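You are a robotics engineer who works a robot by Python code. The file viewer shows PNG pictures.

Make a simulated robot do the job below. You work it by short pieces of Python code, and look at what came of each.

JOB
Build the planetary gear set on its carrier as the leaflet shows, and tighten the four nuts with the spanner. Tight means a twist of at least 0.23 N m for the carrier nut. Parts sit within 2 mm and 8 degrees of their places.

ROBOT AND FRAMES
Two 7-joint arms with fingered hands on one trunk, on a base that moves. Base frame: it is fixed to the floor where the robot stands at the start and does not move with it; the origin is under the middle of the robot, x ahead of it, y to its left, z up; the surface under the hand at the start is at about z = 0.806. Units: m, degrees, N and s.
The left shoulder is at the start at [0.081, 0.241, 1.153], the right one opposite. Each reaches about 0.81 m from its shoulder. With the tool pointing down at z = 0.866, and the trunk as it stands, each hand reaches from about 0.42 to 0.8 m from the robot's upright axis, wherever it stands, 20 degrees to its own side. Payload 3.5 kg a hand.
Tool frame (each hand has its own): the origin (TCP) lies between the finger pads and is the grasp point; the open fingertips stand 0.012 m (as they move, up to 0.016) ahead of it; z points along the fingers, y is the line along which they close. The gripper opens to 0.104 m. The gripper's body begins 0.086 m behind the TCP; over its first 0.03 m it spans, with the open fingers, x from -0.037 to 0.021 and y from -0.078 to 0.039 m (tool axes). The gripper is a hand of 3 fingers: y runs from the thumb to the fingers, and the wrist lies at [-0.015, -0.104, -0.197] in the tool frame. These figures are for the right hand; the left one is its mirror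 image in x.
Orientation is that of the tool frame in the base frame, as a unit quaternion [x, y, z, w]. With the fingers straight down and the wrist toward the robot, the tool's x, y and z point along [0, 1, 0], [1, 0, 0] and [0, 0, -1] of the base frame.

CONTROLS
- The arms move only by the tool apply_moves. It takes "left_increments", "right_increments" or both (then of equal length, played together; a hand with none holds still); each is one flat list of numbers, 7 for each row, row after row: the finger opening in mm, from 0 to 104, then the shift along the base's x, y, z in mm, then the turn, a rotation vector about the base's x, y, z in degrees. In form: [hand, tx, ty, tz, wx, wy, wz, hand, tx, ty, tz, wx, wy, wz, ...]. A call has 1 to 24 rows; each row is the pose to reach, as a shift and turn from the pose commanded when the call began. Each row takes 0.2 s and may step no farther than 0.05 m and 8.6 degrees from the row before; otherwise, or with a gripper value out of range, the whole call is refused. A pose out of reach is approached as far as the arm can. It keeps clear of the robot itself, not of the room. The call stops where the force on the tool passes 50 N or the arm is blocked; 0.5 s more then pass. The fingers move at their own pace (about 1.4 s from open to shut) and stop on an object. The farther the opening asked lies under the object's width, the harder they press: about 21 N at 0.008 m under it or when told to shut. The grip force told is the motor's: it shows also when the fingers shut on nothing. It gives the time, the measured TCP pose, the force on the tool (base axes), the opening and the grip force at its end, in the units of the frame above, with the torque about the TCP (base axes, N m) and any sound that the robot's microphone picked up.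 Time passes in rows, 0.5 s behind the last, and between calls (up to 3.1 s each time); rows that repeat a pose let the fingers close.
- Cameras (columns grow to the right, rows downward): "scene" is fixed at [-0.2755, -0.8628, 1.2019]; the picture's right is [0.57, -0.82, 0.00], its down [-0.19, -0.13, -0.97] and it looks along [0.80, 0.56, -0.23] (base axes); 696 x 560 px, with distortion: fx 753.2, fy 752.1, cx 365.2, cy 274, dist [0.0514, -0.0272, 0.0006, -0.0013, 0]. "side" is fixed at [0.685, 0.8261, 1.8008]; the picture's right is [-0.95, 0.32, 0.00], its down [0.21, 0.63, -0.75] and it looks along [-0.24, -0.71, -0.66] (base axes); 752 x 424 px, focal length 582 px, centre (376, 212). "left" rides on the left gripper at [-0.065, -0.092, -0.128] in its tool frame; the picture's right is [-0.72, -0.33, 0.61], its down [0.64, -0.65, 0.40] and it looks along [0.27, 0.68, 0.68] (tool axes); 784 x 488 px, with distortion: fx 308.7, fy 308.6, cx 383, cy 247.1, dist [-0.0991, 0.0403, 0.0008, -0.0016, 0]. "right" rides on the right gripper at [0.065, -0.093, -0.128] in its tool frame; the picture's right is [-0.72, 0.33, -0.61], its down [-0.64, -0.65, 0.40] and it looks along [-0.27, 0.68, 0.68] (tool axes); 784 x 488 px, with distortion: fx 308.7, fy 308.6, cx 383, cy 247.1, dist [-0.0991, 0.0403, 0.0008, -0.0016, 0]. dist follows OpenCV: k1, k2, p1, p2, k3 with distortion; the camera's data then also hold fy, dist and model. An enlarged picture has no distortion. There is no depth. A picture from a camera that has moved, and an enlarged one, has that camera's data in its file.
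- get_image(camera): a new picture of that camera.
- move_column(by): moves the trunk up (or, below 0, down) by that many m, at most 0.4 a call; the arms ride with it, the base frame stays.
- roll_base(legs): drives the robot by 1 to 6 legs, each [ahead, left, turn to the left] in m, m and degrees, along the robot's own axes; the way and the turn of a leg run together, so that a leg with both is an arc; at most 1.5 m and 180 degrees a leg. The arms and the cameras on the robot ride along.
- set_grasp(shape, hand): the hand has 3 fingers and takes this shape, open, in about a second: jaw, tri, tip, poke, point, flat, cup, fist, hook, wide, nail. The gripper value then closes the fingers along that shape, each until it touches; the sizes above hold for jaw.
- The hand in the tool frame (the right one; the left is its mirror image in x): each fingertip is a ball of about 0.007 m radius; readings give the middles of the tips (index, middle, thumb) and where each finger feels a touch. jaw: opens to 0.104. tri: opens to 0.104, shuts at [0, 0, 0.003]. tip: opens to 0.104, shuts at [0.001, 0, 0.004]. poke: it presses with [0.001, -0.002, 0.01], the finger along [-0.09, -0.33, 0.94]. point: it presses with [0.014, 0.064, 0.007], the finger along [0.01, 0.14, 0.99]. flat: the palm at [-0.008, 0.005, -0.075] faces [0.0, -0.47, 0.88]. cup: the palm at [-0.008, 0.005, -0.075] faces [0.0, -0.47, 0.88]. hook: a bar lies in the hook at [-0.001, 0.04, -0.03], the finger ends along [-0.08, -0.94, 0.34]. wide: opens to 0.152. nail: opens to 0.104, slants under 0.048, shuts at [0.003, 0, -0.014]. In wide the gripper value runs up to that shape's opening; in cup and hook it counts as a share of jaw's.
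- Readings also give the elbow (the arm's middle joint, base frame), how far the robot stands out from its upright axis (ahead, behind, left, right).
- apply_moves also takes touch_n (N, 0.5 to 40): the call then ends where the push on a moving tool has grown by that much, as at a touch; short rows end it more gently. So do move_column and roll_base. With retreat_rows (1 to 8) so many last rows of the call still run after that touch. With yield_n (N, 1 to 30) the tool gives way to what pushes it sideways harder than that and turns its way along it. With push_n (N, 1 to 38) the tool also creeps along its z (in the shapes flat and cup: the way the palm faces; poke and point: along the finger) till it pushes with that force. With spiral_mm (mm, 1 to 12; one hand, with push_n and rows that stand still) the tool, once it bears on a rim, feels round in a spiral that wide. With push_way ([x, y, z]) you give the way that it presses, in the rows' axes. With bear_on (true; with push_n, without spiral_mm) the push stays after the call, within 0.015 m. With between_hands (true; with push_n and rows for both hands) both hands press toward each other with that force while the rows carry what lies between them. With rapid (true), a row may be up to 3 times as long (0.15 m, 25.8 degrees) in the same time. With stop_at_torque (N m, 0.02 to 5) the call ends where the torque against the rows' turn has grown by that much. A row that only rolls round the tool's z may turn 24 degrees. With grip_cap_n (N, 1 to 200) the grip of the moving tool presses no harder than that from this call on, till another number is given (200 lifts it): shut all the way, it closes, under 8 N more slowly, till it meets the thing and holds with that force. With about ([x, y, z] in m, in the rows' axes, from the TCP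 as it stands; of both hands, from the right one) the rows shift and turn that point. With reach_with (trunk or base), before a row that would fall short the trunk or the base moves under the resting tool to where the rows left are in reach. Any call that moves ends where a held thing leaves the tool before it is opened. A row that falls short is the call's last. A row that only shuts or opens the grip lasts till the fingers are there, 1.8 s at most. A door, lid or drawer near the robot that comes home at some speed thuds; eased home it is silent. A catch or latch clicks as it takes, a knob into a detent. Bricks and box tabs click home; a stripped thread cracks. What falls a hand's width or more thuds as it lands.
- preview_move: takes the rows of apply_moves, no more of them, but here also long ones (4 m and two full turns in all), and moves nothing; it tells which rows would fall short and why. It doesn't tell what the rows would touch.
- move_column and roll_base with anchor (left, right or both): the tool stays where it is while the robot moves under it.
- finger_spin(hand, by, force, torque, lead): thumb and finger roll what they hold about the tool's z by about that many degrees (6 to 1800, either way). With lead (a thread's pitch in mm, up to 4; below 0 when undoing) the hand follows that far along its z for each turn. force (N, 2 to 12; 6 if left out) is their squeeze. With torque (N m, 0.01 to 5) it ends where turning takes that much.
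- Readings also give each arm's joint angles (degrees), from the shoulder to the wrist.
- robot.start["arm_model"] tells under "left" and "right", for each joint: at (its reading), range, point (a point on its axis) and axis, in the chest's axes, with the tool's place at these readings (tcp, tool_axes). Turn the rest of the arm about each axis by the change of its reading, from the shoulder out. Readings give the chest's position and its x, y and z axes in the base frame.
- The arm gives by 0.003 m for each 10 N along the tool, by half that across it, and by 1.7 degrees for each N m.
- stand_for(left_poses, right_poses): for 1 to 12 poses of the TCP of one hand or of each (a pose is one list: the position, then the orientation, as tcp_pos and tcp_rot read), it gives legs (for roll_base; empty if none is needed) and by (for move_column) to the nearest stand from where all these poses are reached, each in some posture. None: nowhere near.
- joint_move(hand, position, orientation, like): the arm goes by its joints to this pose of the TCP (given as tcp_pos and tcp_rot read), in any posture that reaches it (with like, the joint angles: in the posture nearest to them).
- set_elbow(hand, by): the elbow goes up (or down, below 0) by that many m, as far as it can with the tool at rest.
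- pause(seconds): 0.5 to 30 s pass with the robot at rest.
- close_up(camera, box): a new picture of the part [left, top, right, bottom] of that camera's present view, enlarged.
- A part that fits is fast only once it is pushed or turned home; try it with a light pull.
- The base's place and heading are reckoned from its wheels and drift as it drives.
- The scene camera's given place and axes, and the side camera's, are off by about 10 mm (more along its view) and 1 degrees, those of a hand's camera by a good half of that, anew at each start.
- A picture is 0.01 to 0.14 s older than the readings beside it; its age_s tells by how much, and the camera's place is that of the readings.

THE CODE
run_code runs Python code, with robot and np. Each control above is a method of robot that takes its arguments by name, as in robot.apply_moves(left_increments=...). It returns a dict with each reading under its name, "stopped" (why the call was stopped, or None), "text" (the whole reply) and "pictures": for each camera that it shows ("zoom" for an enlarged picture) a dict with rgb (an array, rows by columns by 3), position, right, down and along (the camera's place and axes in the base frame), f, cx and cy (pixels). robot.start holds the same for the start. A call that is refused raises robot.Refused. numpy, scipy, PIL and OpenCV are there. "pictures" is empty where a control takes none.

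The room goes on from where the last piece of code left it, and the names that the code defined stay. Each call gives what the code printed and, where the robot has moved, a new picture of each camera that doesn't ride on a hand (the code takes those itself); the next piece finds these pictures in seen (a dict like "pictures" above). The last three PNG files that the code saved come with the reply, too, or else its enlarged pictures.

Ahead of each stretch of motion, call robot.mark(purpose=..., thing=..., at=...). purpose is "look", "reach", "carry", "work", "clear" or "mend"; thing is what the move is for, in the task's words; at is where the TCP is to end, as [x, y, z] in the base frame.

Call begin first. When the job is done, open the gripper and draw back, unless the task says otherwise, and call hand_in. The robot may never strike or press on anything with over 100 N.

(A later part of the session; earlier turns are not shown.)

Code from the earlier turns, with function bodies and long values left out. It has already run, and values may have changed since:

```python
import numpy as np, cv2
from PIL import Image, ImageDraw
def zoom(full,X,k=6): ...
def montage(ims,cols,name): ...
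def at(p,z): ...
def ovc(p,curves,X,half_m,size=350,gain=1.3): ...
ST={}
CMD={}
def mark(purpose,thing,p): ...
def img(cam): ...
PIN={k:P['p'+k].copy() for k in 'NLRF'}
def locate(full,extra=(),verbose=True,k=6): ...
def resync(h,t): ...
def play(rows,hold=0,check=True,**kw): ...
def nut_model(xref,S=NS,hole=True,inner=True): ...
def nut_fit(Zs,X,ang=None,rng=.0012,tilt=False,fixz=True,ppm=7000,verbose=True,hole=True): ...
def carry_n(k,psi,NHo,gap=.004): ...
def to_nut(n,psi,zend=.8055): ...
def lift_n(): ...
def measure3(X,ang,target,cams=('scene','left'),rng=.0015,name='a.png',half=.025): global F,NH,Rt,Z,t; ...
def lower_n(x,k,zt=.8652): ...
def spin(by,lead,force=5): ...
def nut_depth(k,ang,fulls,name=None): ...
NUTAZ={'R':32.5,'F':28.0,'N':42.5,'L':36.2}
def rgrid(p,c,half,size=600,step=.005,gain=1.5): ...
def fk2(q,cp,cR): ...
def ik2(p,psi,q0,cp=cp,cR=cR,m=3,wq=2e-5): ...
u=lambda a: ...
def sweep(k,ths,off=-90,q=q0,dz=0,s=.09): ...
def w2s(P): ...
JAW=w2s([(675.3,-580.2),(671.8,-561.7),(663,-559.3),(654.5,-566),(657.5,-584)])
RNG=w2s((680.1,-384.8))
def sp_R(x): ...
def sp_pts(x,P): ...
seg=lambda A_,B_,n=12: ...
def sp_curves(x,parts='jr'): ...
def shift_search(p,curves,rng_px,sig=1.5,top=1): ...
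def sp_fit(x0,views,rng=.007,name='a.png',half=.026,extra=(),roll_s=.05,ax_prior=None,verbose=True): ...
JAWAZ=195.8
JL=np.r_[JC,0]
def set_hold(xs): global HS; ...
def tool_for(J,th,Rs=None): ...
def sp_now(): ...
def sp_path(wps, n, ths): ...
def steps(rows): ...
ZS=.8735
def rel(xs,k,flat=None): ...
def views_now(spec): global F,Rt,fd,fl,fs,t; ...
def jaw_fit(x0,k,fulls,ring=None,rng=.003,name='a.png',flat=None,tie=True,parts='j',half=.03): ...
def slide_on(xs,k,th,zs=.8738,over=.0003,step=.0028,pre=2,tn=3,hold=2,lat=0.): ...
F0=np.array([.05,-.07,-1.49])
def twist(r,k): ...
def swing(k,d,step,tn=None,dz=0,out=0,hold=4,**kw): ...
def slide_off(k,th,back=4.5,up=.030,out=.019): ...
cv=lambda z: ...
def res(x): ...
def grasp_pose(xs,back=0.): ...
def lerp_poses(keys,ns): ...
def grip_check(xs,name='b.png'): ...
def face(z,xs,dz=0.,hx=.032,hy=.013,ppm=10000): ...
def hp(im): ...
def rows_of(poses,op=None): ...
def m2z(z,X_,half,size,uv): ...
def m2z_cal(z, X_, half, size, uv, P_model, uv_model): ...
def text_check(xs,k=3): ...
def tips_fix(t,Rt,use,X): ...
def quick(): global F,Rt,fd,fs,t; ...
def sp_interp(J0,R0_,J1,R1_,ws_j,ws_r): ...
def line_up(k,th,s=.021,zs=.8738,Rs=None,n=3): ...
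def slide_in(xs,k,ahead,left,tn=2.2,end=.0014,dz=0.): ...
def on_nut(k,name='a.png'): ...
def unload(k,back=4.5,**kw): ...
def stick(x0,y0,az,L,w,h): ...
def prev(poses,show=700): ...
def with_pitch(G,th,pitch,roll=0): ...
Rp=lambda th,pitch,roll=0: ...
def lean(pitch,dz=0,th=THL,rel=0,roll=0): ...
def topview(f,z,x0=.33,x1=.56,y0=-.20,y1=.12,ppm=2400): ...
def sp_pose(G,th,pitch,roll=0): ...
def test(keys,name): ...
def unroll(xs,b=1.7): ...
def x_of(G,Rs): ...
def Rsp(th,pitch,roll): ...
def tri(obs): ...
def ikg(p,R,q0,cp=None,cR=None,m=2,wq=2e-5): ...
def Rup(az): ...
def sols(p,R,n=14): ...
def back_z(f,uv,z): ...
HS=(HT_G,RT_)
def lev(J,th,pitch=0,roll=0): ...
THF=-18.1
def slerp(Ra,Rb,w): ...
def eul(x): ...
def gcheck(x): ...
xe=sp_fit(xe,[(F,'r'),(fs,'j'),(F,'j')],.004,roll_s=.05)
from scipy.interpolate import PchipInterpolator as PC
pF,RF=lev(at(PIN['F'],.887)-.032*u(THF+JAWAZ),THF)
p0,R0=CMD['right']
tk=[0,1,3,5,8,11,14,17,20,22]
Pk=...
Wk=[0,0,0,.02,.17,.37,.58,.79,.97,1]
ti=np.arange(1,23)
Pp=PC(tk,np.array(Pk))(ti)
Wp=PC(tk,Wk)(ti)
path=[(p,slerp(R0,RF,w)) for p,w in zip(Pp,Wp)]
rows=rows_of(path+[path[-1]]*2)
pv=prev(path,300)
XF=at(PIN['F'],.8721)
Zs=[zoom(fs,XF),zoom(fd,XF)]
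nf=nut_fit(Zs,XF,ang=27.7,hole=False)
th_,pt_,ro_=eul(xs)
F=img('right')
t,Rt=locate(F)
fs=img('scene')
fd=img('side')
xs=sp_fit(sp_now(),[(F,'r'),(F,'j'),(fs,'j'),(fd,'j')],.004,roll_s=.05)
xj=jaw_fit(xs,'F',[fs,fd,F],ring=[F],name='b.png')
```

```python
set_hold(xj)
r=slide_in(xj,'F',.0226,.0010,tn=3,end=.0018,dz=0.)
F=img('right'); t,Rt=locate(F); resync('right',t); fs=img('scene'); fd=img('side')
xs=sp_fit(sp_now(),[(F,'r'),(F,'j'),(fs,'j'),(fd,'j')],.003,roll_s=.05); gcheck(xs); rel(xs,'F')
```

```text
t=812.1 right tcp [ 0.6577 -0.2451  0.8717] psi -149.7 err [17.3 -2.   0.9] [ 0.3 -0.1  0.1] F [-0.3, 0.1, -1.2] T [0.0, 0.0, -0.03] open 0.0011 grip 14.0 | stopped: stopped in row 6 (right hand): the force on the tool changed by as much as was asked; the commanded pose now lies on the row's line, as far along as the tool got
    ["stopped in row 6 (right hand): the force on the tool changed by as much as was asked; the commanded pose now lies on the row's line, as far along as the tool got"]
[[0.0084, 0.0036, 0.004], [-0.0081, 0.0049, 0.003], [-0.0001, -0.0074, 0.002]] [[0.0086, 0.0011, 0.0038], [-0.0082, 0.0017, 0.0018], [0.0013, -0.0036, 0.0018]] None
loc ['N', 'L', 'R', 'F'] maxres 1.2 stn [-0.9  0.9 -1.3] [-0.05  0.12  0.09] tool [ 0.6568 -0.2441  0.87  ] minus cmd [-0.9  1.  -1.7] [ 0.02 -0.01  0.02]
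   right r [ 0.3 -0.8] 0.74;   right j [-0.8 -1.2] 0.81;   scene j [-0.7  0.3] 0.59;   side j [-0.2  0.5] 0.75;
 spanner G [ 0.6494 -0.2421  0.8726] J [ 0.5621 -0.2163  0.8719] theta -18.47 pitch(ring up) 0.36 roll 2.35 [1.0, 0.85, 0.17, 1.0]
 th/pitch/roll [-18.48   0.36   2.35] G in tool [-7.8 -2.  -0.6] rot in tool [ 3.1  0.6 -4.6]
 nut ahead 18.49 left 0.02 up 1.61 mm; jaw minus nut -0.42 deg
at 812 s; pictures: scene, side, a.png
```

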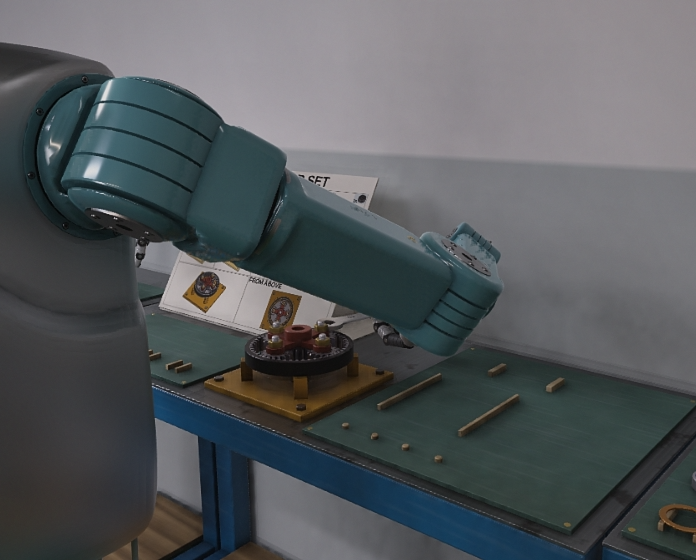

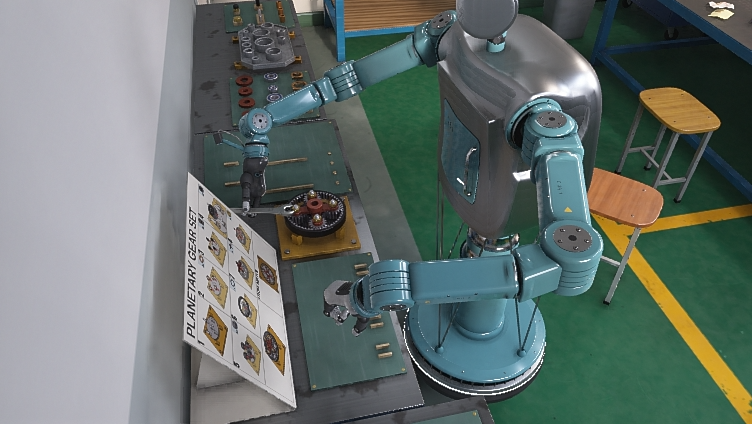

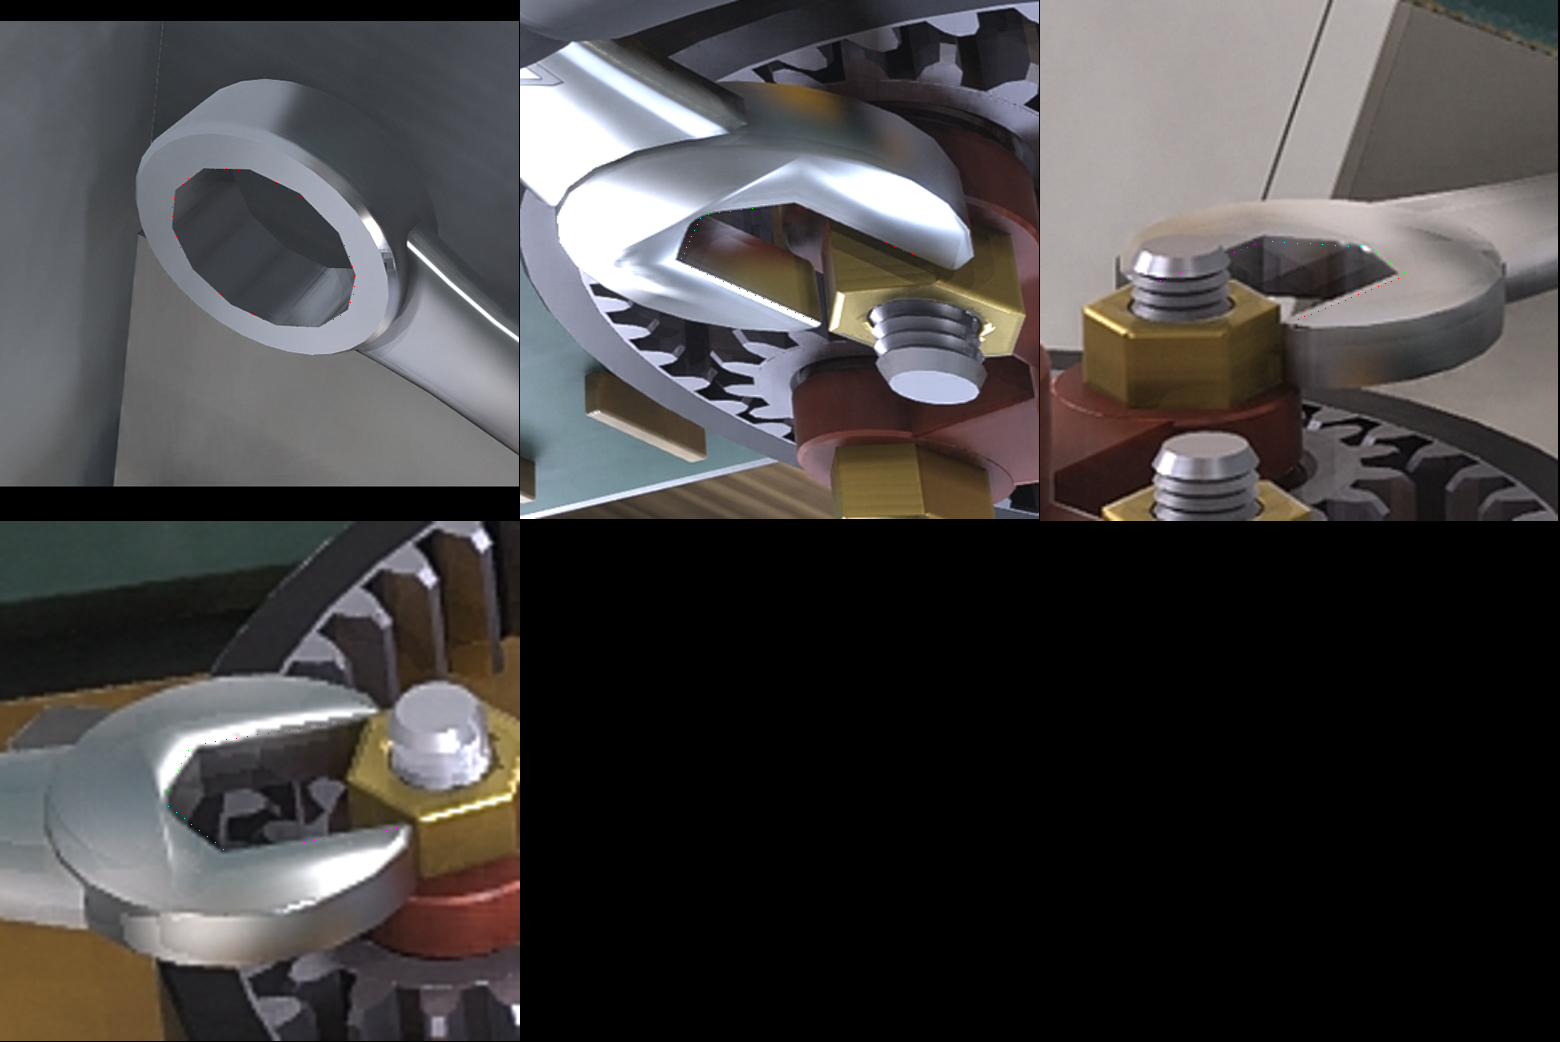

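```python
xj=jaw_fit(xs,'F',[fs,fd,F],ring=[F],name='b.png',half=.02,rng=.0015)
print(JAW)
X=at(PIN['F'],.874)+[.007,0,0]
montage([ovc(zoom(f,X,6),[],X,.014,size=600) for f in (fs,fd,F)],3,'a.png')
```

```text
tie scene [ 0.   -0.33] 0.33; jaw [-0.5 -0.2] 0.64
  tie side [0.   0.17] 0.36; jaw [0.  0.2] 0.75
  tie right [-0.17 -0.17] 0.45; jaw [-0.3  0. ] 0.82
  ring right [0. 0.] 0.75
 spanner G [ 0.6495 -0.2422  0.873 ] J [ 0.5622 -0.2162  0.872 ] theta -18.63 pitch(ring up) 0.57 roll 2.23 [0.5, 0.94, 0.94, 0.35]
 nut ahead 18.62 left 0.20 up 1.52 mm; jaw minus nut -0.58 deg
[[-0.1012 -0.0155]
 [-0.0831 -0.0102]
 [-0.0816 -0.0012]
 [-0.0891  0.0066]
 [-0.1067  0.0018]]
at 812 s; pictures: b.png, a.png
```

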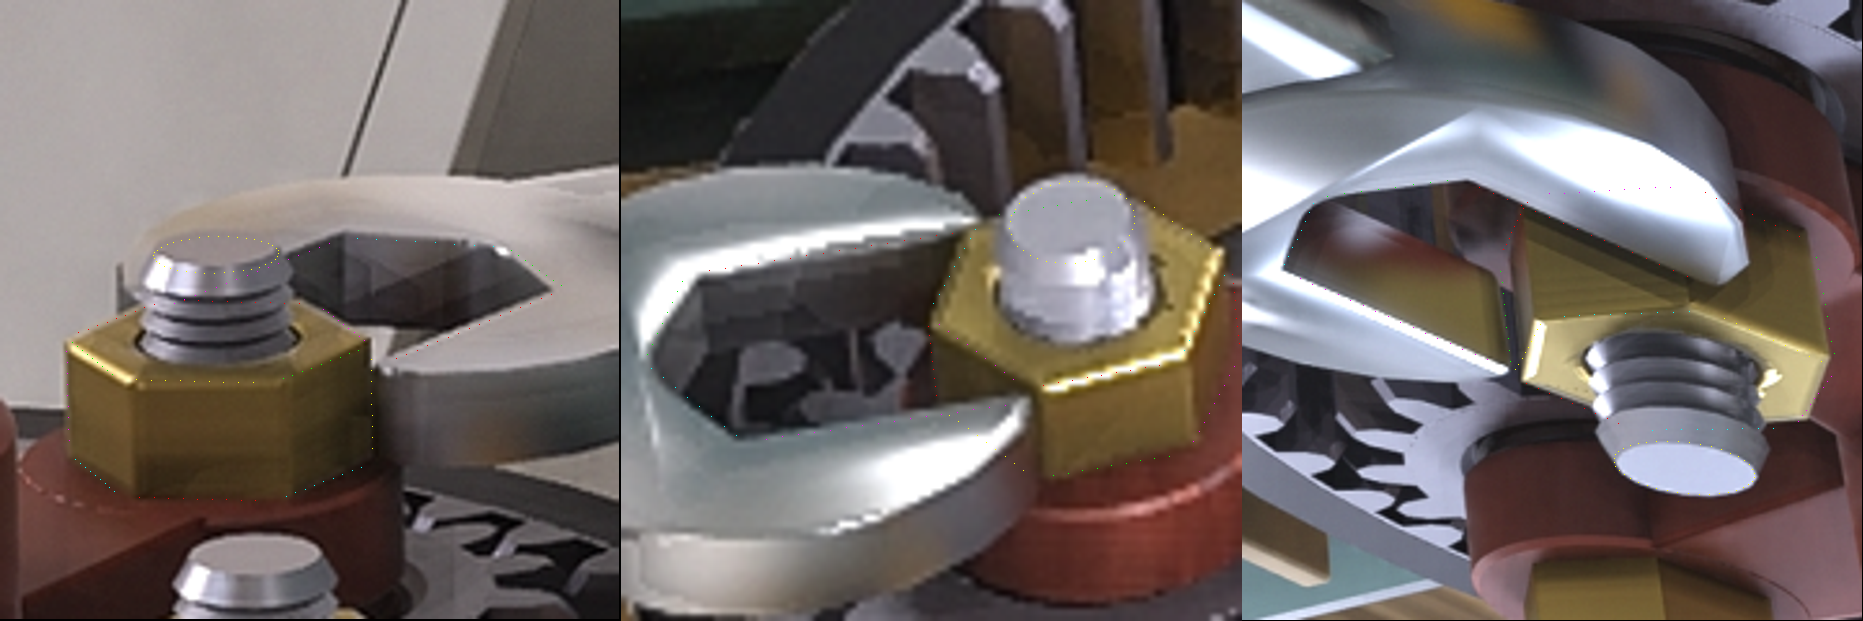

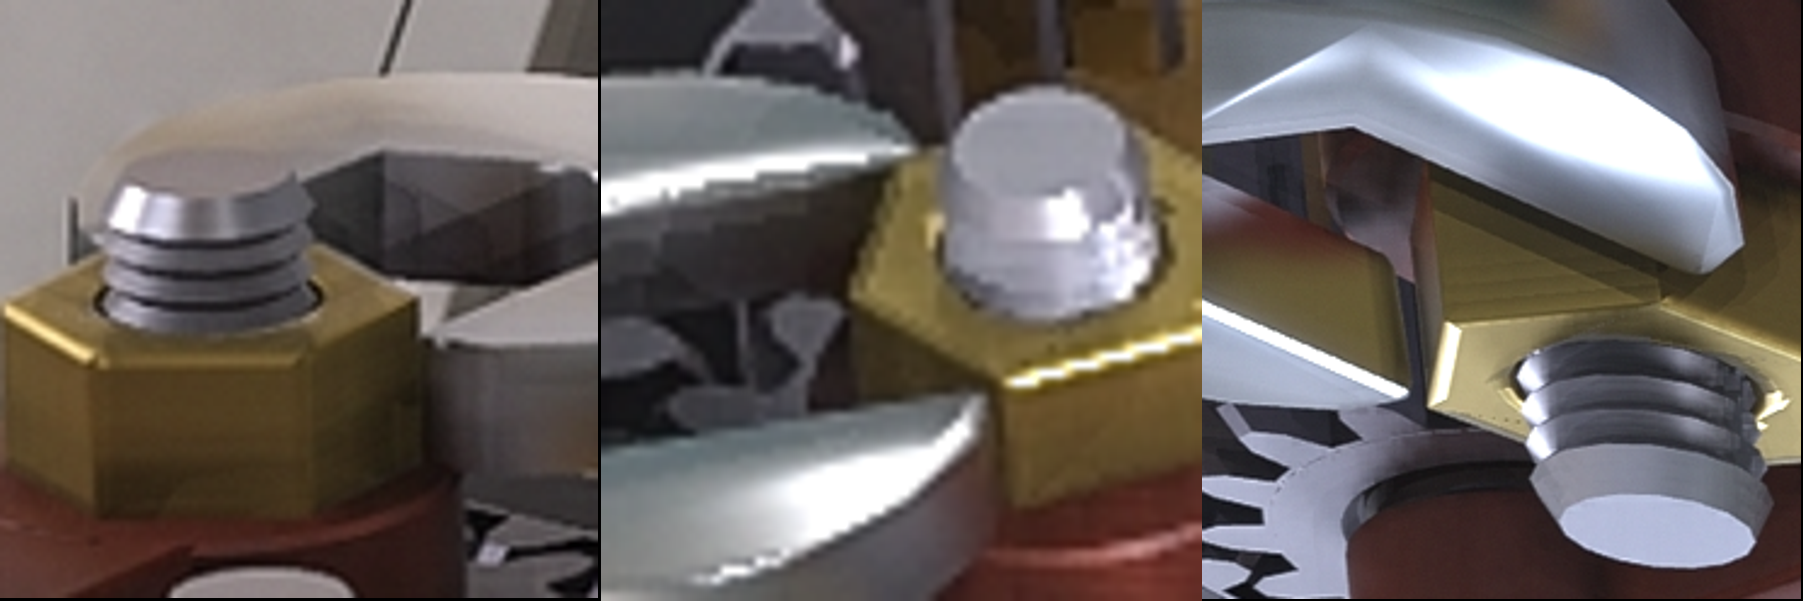

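```python
set_hold(xj); aj=xj[3]*1000+JAWAZ; p0,R0=CMD['right']; a_,l_=u(aj),u(aj+90)
poses=[(p0+a_*s/1000+l_*q/1000+[0,0,.0007],R0) for s,q in ((.6,.2),(1.3,.6),(1.9,.6),(2.4,-.2),(2.9,-.2),(3.4,.2),(3.6,.2),(3.6,.2),(3.6,.2))]
r=play({'right':rows_of(poses)}); Fm=np.array(r['right_mean force'])-F0; print('along %.2f left %.2f up %.2f'%(Fm@a_,Fm@l_,Fm[2]),ST['right_fingertips'])
if Fm@a_>-1.3:
    p0,R0=CMD['right']; poses=[(p0+a_*s/1000,R0) for s in (2,5,8,11,13.2,13.2,13.2)]
    r=play({'right':rows_of(poses)},touch_n=4); print(r.get('right_mean force'))
F=img('right'); t,Rt=locate(F); resync('right',t); fs=img('scene'); fd=img('side')
xs=sp_fit(sp_now(),[(F,'r'),(F,'j'),(fs,'j'),(fd,'j')],.003,roll_s=.05); gcheck(xs); rel(xs,'F')
```

```text
t=814.0 right tcp [ 0.6562 -0.246   0.8719] psi -148.1 err [ 3.  -1.9  1.2] [-0.3  0.1 -0.2] F [5.1, -1.2, -0.4] T [-0.02, -0.02, 0.01] open 0.001 grip 13.9 | stopped: None
along -5.22 left 0.82 up 0.26 [[0.0084, 0.0036, 0.004], [-0.0081, 0.0049, 0.003], [0.0012, -0.0075, 0.002]]
loc ['N', 'L', 'R', 'F'] maxres 1.0 stn [-1.3  0.9 -0.4] [-0.01  0.06  0.11] tool [ 0.6543 -0.2448  0.8709] minus cmd [ 1.1 -0.8  0.2] [-0.37  0.28 -0.24]
   right r [-0.5 -0.7] 0.75;   right j [-2.5 -1. ] 0.78;   scene j [-0.3 -0.2] 0.6;   side j [-0.7  0.7] 0.74;
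 spanner G [ 0.6483 -0.242   0.8729] J [ 0.561  -0.2158  0.8723] theta -18.74 pitch(ring up) 0.34 roll 1.80 [0.9, 0.79, 0.5, 0.85]
 th/pitch/roll [-18.74   0.34   1.8 ] G in tool [-6.8 -1.6  0.6] rot in tool [ 3.   0.6 -4.7]
 nut ahead 17.40 left 0.53 up 1.20 mm; jaw minus nut -0.68 deg
at 814 s; pictures: scene, side, a.png
```

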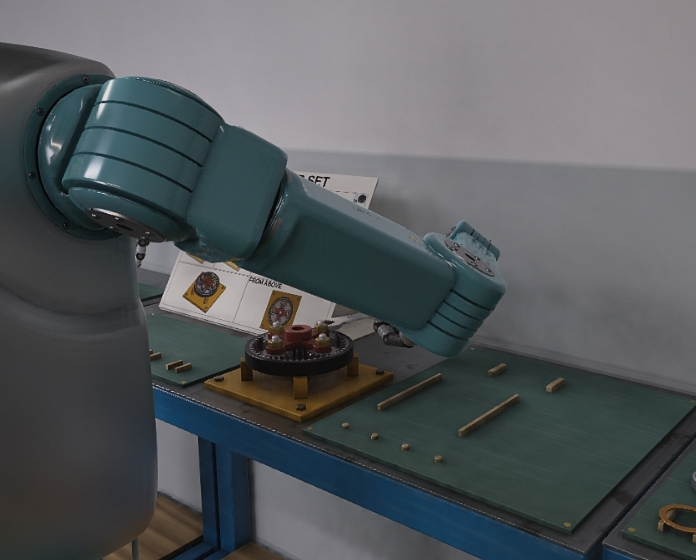

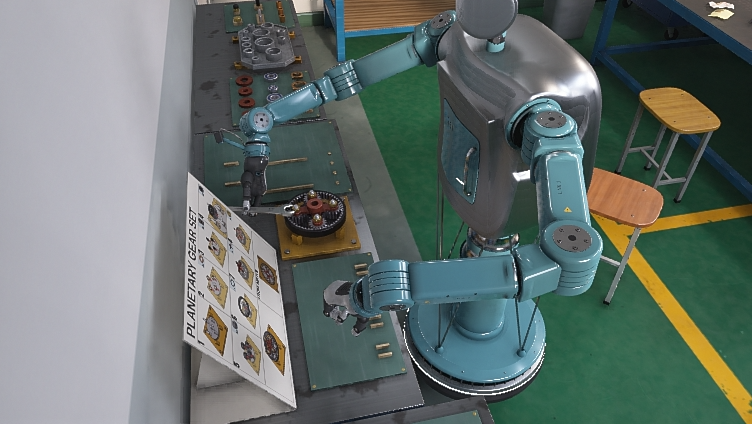

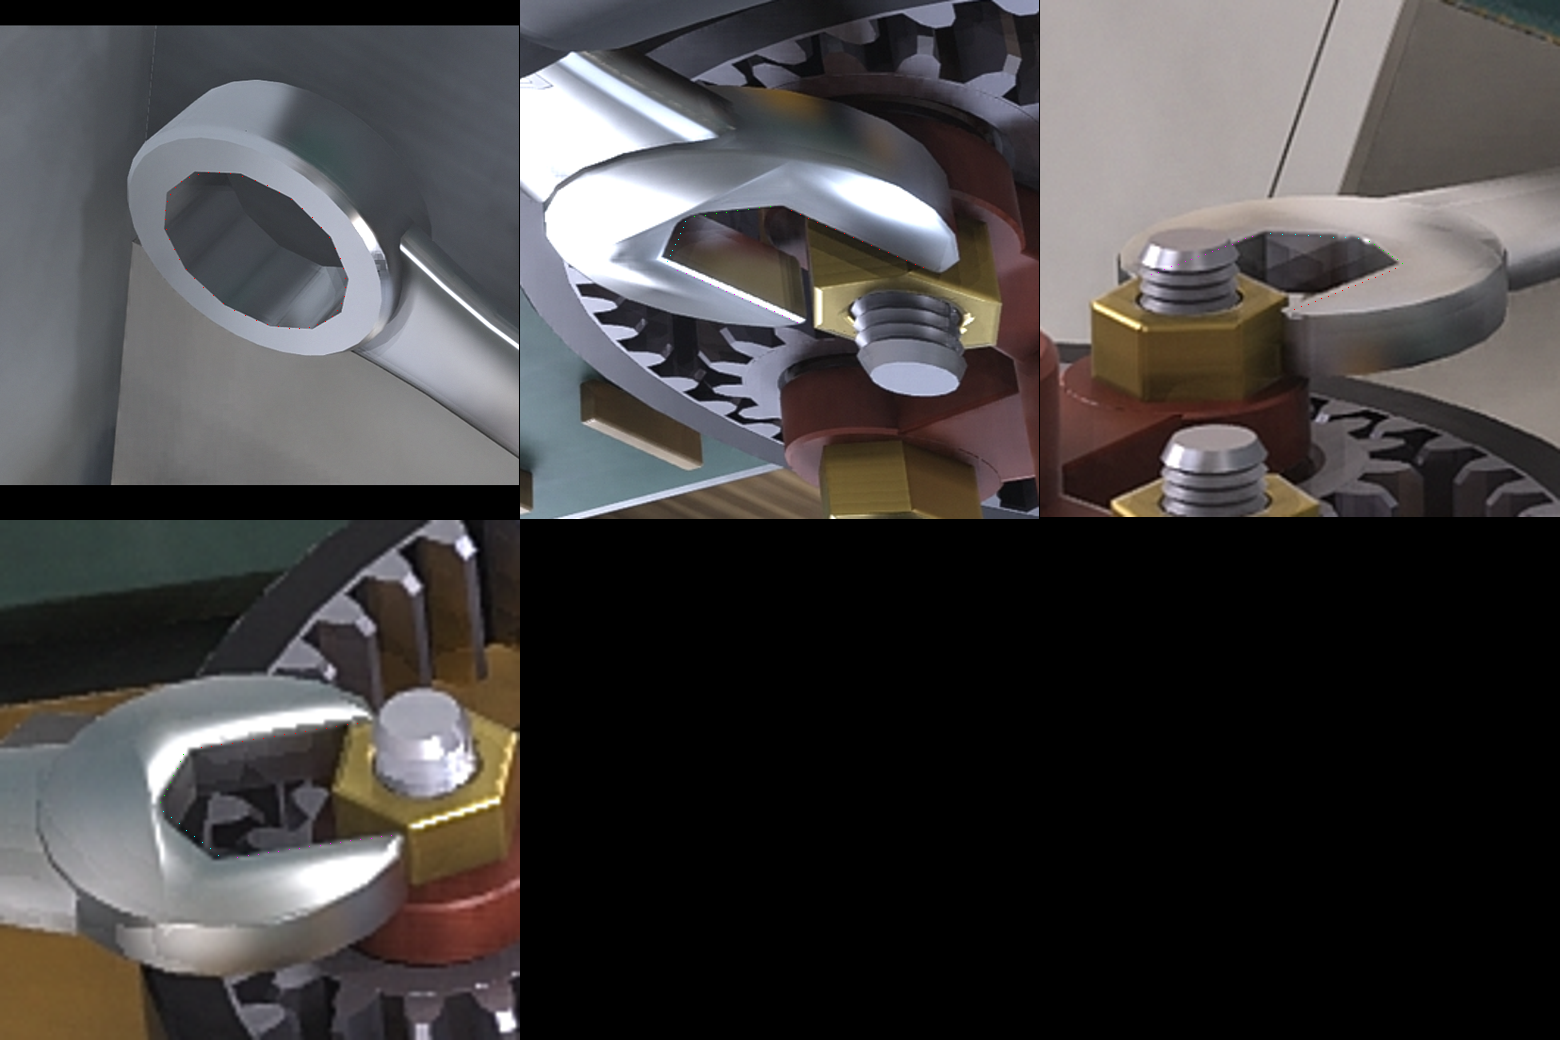

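```python
XF=at(PIN['F'],.8721); Zs=[zoom(fs,XF),zoom(fd,XF),zoom(F,XF)]
for a0 in (27.7,36,44):
    nf=nut_fit(Zs,XF,ang=a0,hole=False)
nf=nut_fit(Zs[:2],XF,ang=36,hole=False); nx=nf[0]
X=at(PIN['F'],.874)+[.005,0,0]
montage([ovc(z,nut_model(nx,hole=False)(nx,z)+sp_curves(xs,'j'),X,.016,size=600) for z in Zs],3,'a.png')
```

```text
nut [ 0.5439 -0.2157  0.8721] flat az 39.6  [0.6, 0.73, 0.67]
 nut [ 0.5439 -0.2157  0.8721] flat az 39.6  [0.59, 0.73, 0.68]
 nut [ 0.5438 -0.2157  0.872 ] flat az 39.6  [0.58, 0.74, 0.69]
 nut [ 0.5438 -0.2155  0.8723] flat az 39.1  [0.87, 0.75]
at 814 s; pictures: a.png
```

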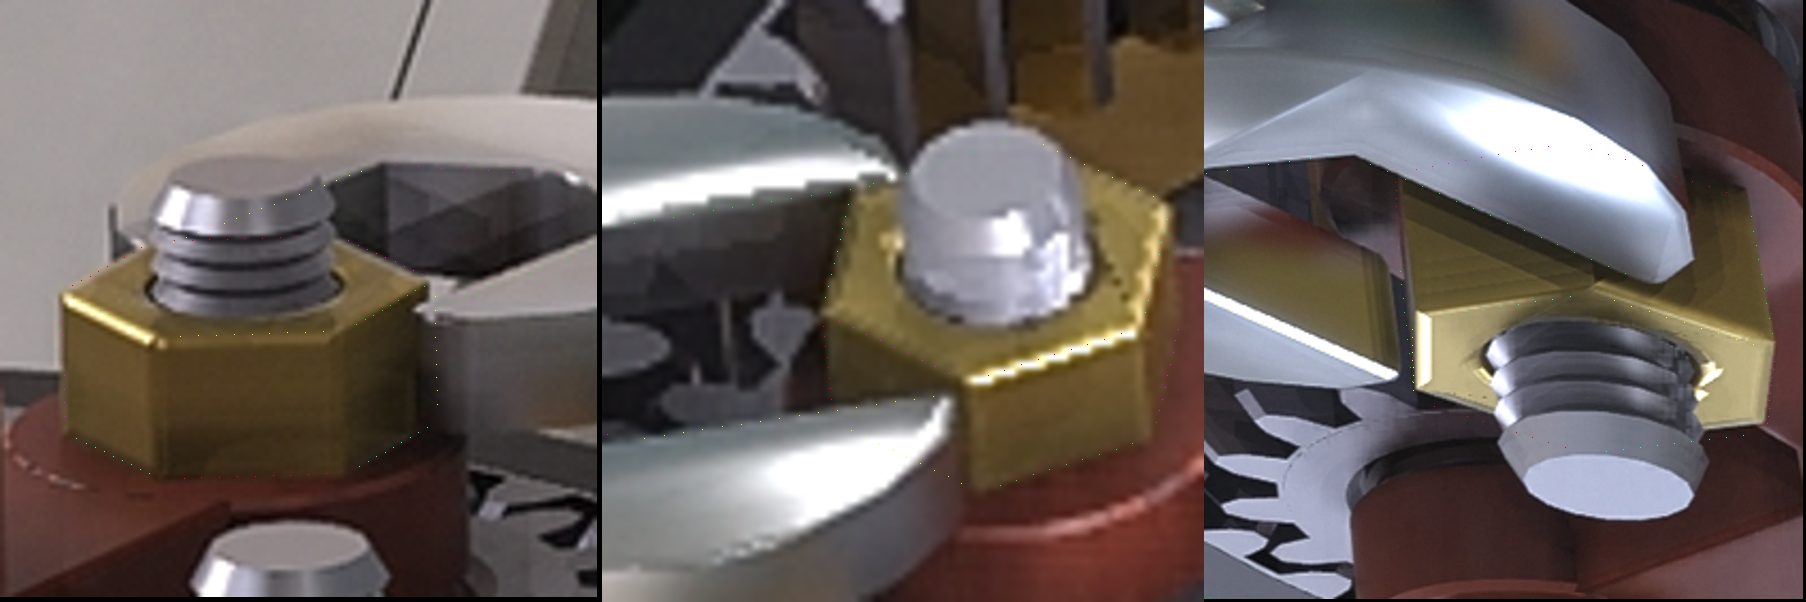

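```python
NUTAZ['F']=39.3; THF2=39.3+30-195.8+120; print(THF2)
# hold as it was without load
HS=(np.array([-.0077,-.002,-.0003]),HS[1])
aj0=-18.6+JAWAZ; aj=THF2+JAWAZ; cF=lambda z:at(PIN['F'],z)
K=[(.0185,.8725,-18.6,0,2.2),(.021,.873,-18.4,0,2.2),(.0225,.8765,-16,0,2.4),(.021,.8808,-12,0,2.8),(.016,.8818,-8.5,.0003,3.2),(.009,.8818,THF2,.0005,3.4),(.004,.8816,THF2,.0006,3.4),(.0028,.8814,THF2,.0006,3.4)]
poses=[lev(cF(z)-s*u(th+JAWAZ)+e*u(th+JAWAZ+90),th,0,ro) for s,z,th,e,ro in K]
rows=rows_of(poses+[poses[-1]]*2); print(rows.round(1)[:,1:],steps(rows))
pv=prev(poses+[lev(cF(ZS),th,0,1.5) for th in np.arange(THF2,-80,-8)],400)
```

```text
-6.500000000000014
[[ 2.2  0.3 -1.   0.1  0.5  0. ]
 [ 4.8  0.5 -0.5  0.1  0.5  0.2]
 [ 7.5  5.4  3.   0.3  0.5  2.6]
 [ 7.3 13.6  7.4  0.7  0.4  6.6]
 [ 3.2 20.   8.4  1.1  0.3 10.1]
 [-3.4 22.6  8.4  1.3  0.3 12.1]
 [-8.4 21.7  8.2  1.3  0.3 12.1]
 [-9.6 21.5  8.   1.3  0.3 12.1]
 [-9.6 21.5  8.   1.3  0.3 12.1]
 [-9.6 21.5  8.   1.3  0.3 12.1]] (np.float64(9.3), np.float64(4.0))
right hand would fall short: row 18 (row 18: the arm would meet the robot's body; short by 0.01 m and 6.0 degrees; another posture of the arm reaches the last pose; with reach_with the robot looks for a place from which the rows are in reach)
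right fingertips at the last pose, as now bent (base frame): [[0.571, -0.318, 0.867], [0.567, -0.303, 0.867], [0.569, -0.312, 0.879]]
at 814 s; pictures: scene, side
```

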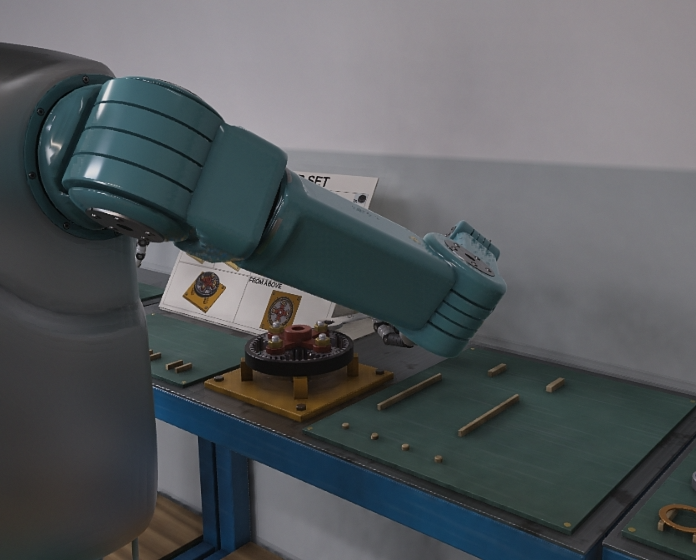

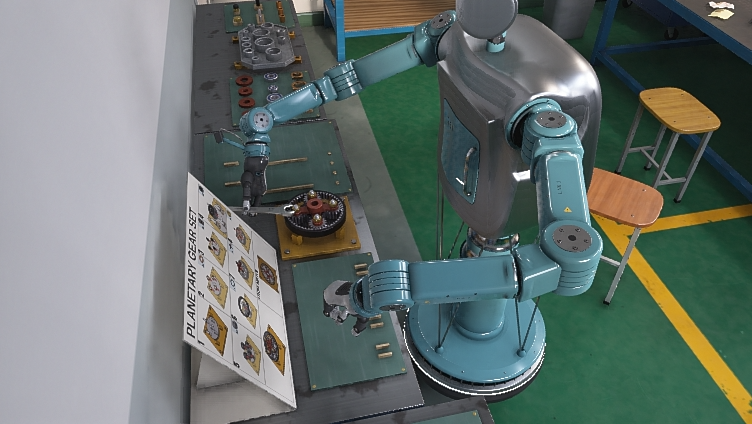

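```python
resync('right',t-np.array([.0011,-.0006,.0002]))
r=play({'right':rows_of(poses+[poses[-1]]*2)}); print(ST['right_fingertips'],r.get('right_mean force'))
F=img('right'); t,Rt=locate(F); resync('right',t); fs=img('scene'); fd=img('side')
xs=sp_fit(sp_now(),[(F,'r'),(F,'j'),(fs,'j'),(fd,'j')],.003,roll_s=.05); gcheck(xs); rel(xs,'F')
Zs=[zoom(fs,XF),zoom(fd,XF),zoom(F,XF)]; nf=nut_fit(Zs[:1],XF,ang=39,hole=False); nx=nf[0]; X=at(PIN['F'],.876)+[.003,0,0]
montage([ovc(z,nut_model(nx,hole=False)(nx,z)+sp_curves(xs,'j'),X,.018,size=600) for z in Zs],3,'b.png')
```

```text
t=816.1 right tcp [ 0.6455 -0.2244  0.8803] psi -144.8 err [ 0.7 -1.1  1.4] [-0.5 -0.  -0.3] F [-0.7, -0.3, -1.3] T [-0.01, -0.03, 0.03] open 0.0004 grip 13.5 | stopped: None
[[0.0081, 0.0034, 0.0043], [-0.0102, 0.0035, 0.0029], [0.0, -0.0057, 0.0007]] [0.17, -0.03, -1.6]
loc ['N', 'L', 'R', 'F'] maxres 1.1 stn [-1.4  2.3 -1. ] [-0.03  0.04  0.11] tool [ 0.6446 -0.2235  0.8797] minus cmd [-0.2 -0.1  0.7] [-0.58 -0.04 -0.21]
   right r [0.8 0.2] 0.54;   right j [ 0.2 -1.3] 0.63;   scene j [-0.5  0.8] 0.54;   side j [0.3 0.3] 0.64;
 spanner G [ 0.6364 -0.2226  0.8818] J [ 0.5457 -0.2149  0.8805] theta -6.86 pitch(ring up) 0.54 roll 7.71 [1.0, 0.98, 0.52, 0.69]
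 th/pitch/roll [-6.89  0.54  7.74] G in tool [-8.3 -1.5 -0.2] rot in tool [ 7.9  0.7 -5.2]
 nut ahead 2.11 left 0.28 up -7.03 mm; jaw minus nut -0.36 deg
 nut [ 0.5444 -0.2151  0.8721] flat az 39.4  [0.68]
at 817 s; pictures: scene, side, a.png, b.png
```

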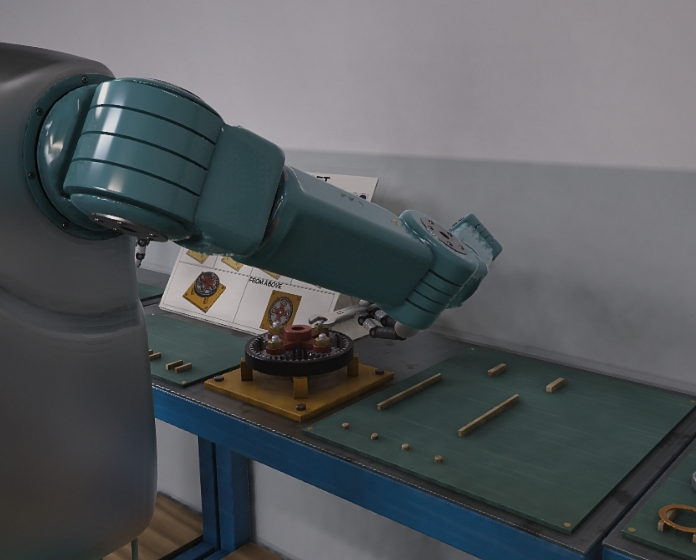

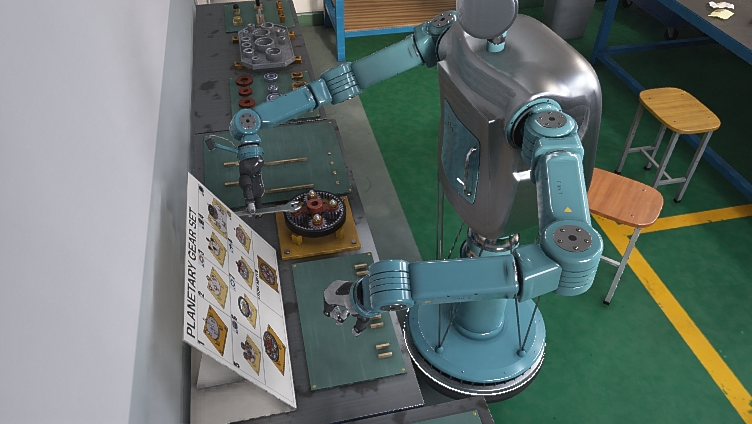

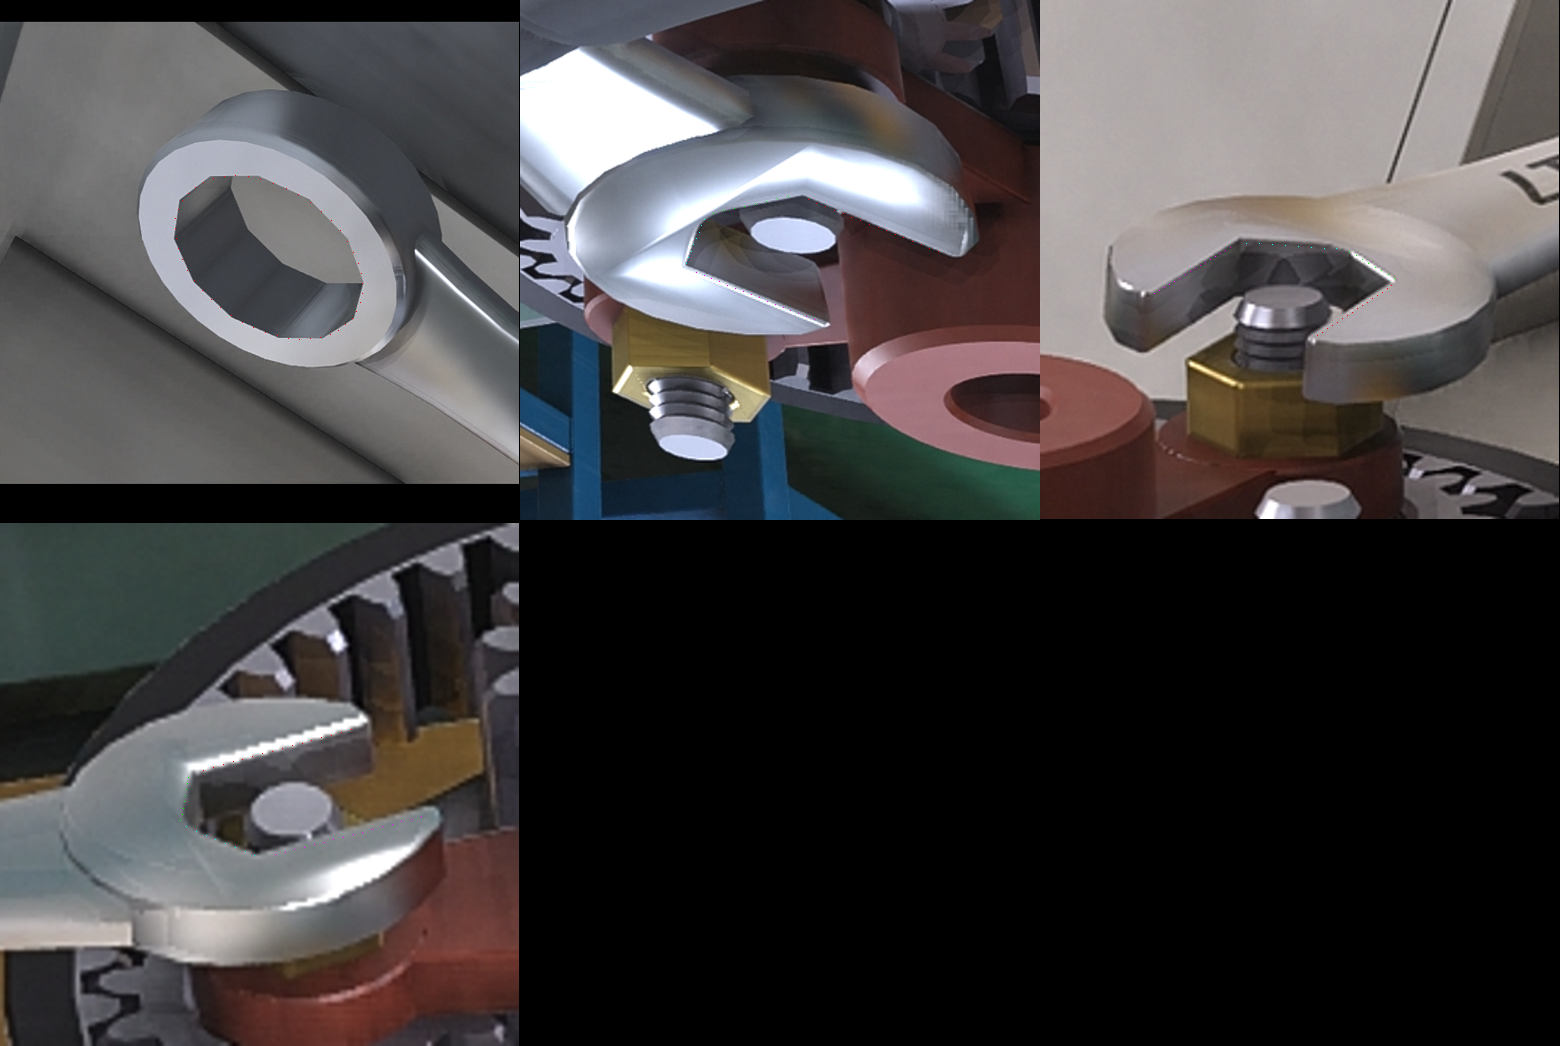

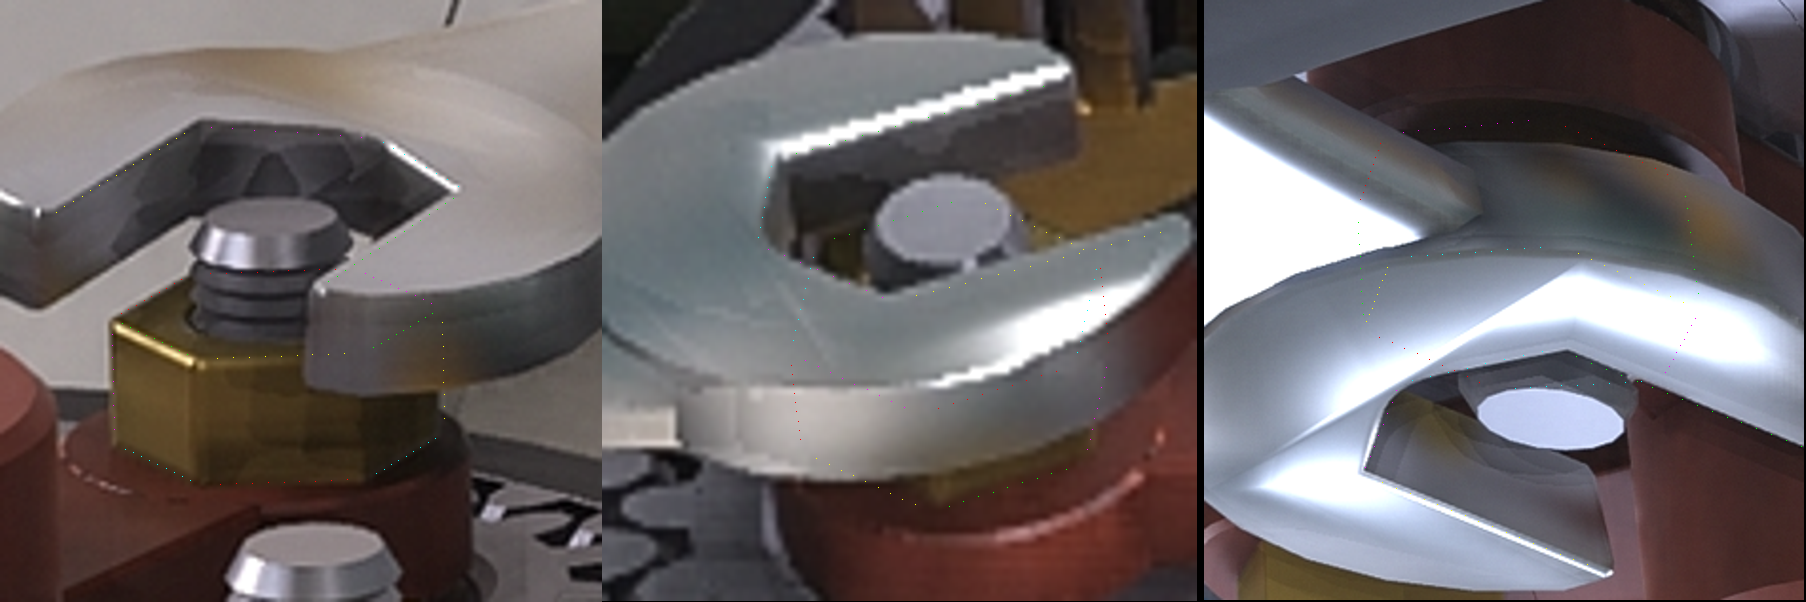

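```python
xs[2]+=.0003; set_hold(xs)
K=[(.8808,.5,6),(.8798,.9,4.5),(.8785,.9,4),(.8775,.7,4),(.877,.2,3.5),(.8765,-.3,3),(.876,-.6,2),(.875,-.4,1.5),(.874,0,1),(.8735,0,1)]
poses=[lev(cF(z)-.0026*u(aj)+e/1000*u(aj+90),THF2,0,ro) for z,e,ro in K]
r=play({'right':rows_of(poses+[poses[-1]]*3)},grip_cap_n=10); print(ST['right_fingertips'],r.get('right_mean force'))
F=img('right'); t,Rt=locate(F); resync('right',t); fs=img('scene'); fd=img('side')
xs=sp_fit(sp_now(),[(F,'r'),(F,'j'),(fs,'j'),(fd,'j')],.007,roll_s=.05); gcheck(xs); rel(xs,'F'); on_nut('F','b.png')
```

```text
t=819.2 right tcp [ 0.6464 -0.2244  0.8715] psi -122.4 err [ 1.3 -1.2  0.5] [-0.3 -0.1  0. ] F [0.7, -0.5, -0.3] T [-0.01, 0.03, 0.02] open 0.0001 grip 9.6 | stopped: None
[[0.0085, 0.0031, 0.0037], [-0.0087, 0.0042, 0.0033], [-0.0002, -0.0064, 0.0013]] [0.29, 0.24, -0.45]
loc ['N', 'L', 'R', 'F'] maxres 1.3 stn [-0.6  1.1 -1.1] [-0.07  0.09  0.05] tool [ 0.6438 -0.2233  0.8717] minus cmd [-1.3 -0.1  0.7] [-0.17 -0.12  0.1 ]
   right r [ 1. -2.] 0.66;   right j [1.5 3.7] 0.72;   scene j [ 1.3 -3.5] 0.67;   side j [-1.3 -1.8] 0.59;
 spanner G [ 0.6365 -0.222   0.8741] J [ 0.5457 -0.2171  0.8793] theta -5.15 pitch(ring up) -3.33 roll 1.89 [0.92, 0.56, 0.62, 0.92]
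 th/pitch/roll [-5.09 -3.33  1.89] G in tool [-7.6 -1.8  0.2] rot in tool [ 8.3 -0.8 -2. ]
 nut ahead 1.76 left -1.99 up -5.77 mm; jaw minus nut 1.35 deg
at 819 s; pictures: scene, side, a.png, b.png
```

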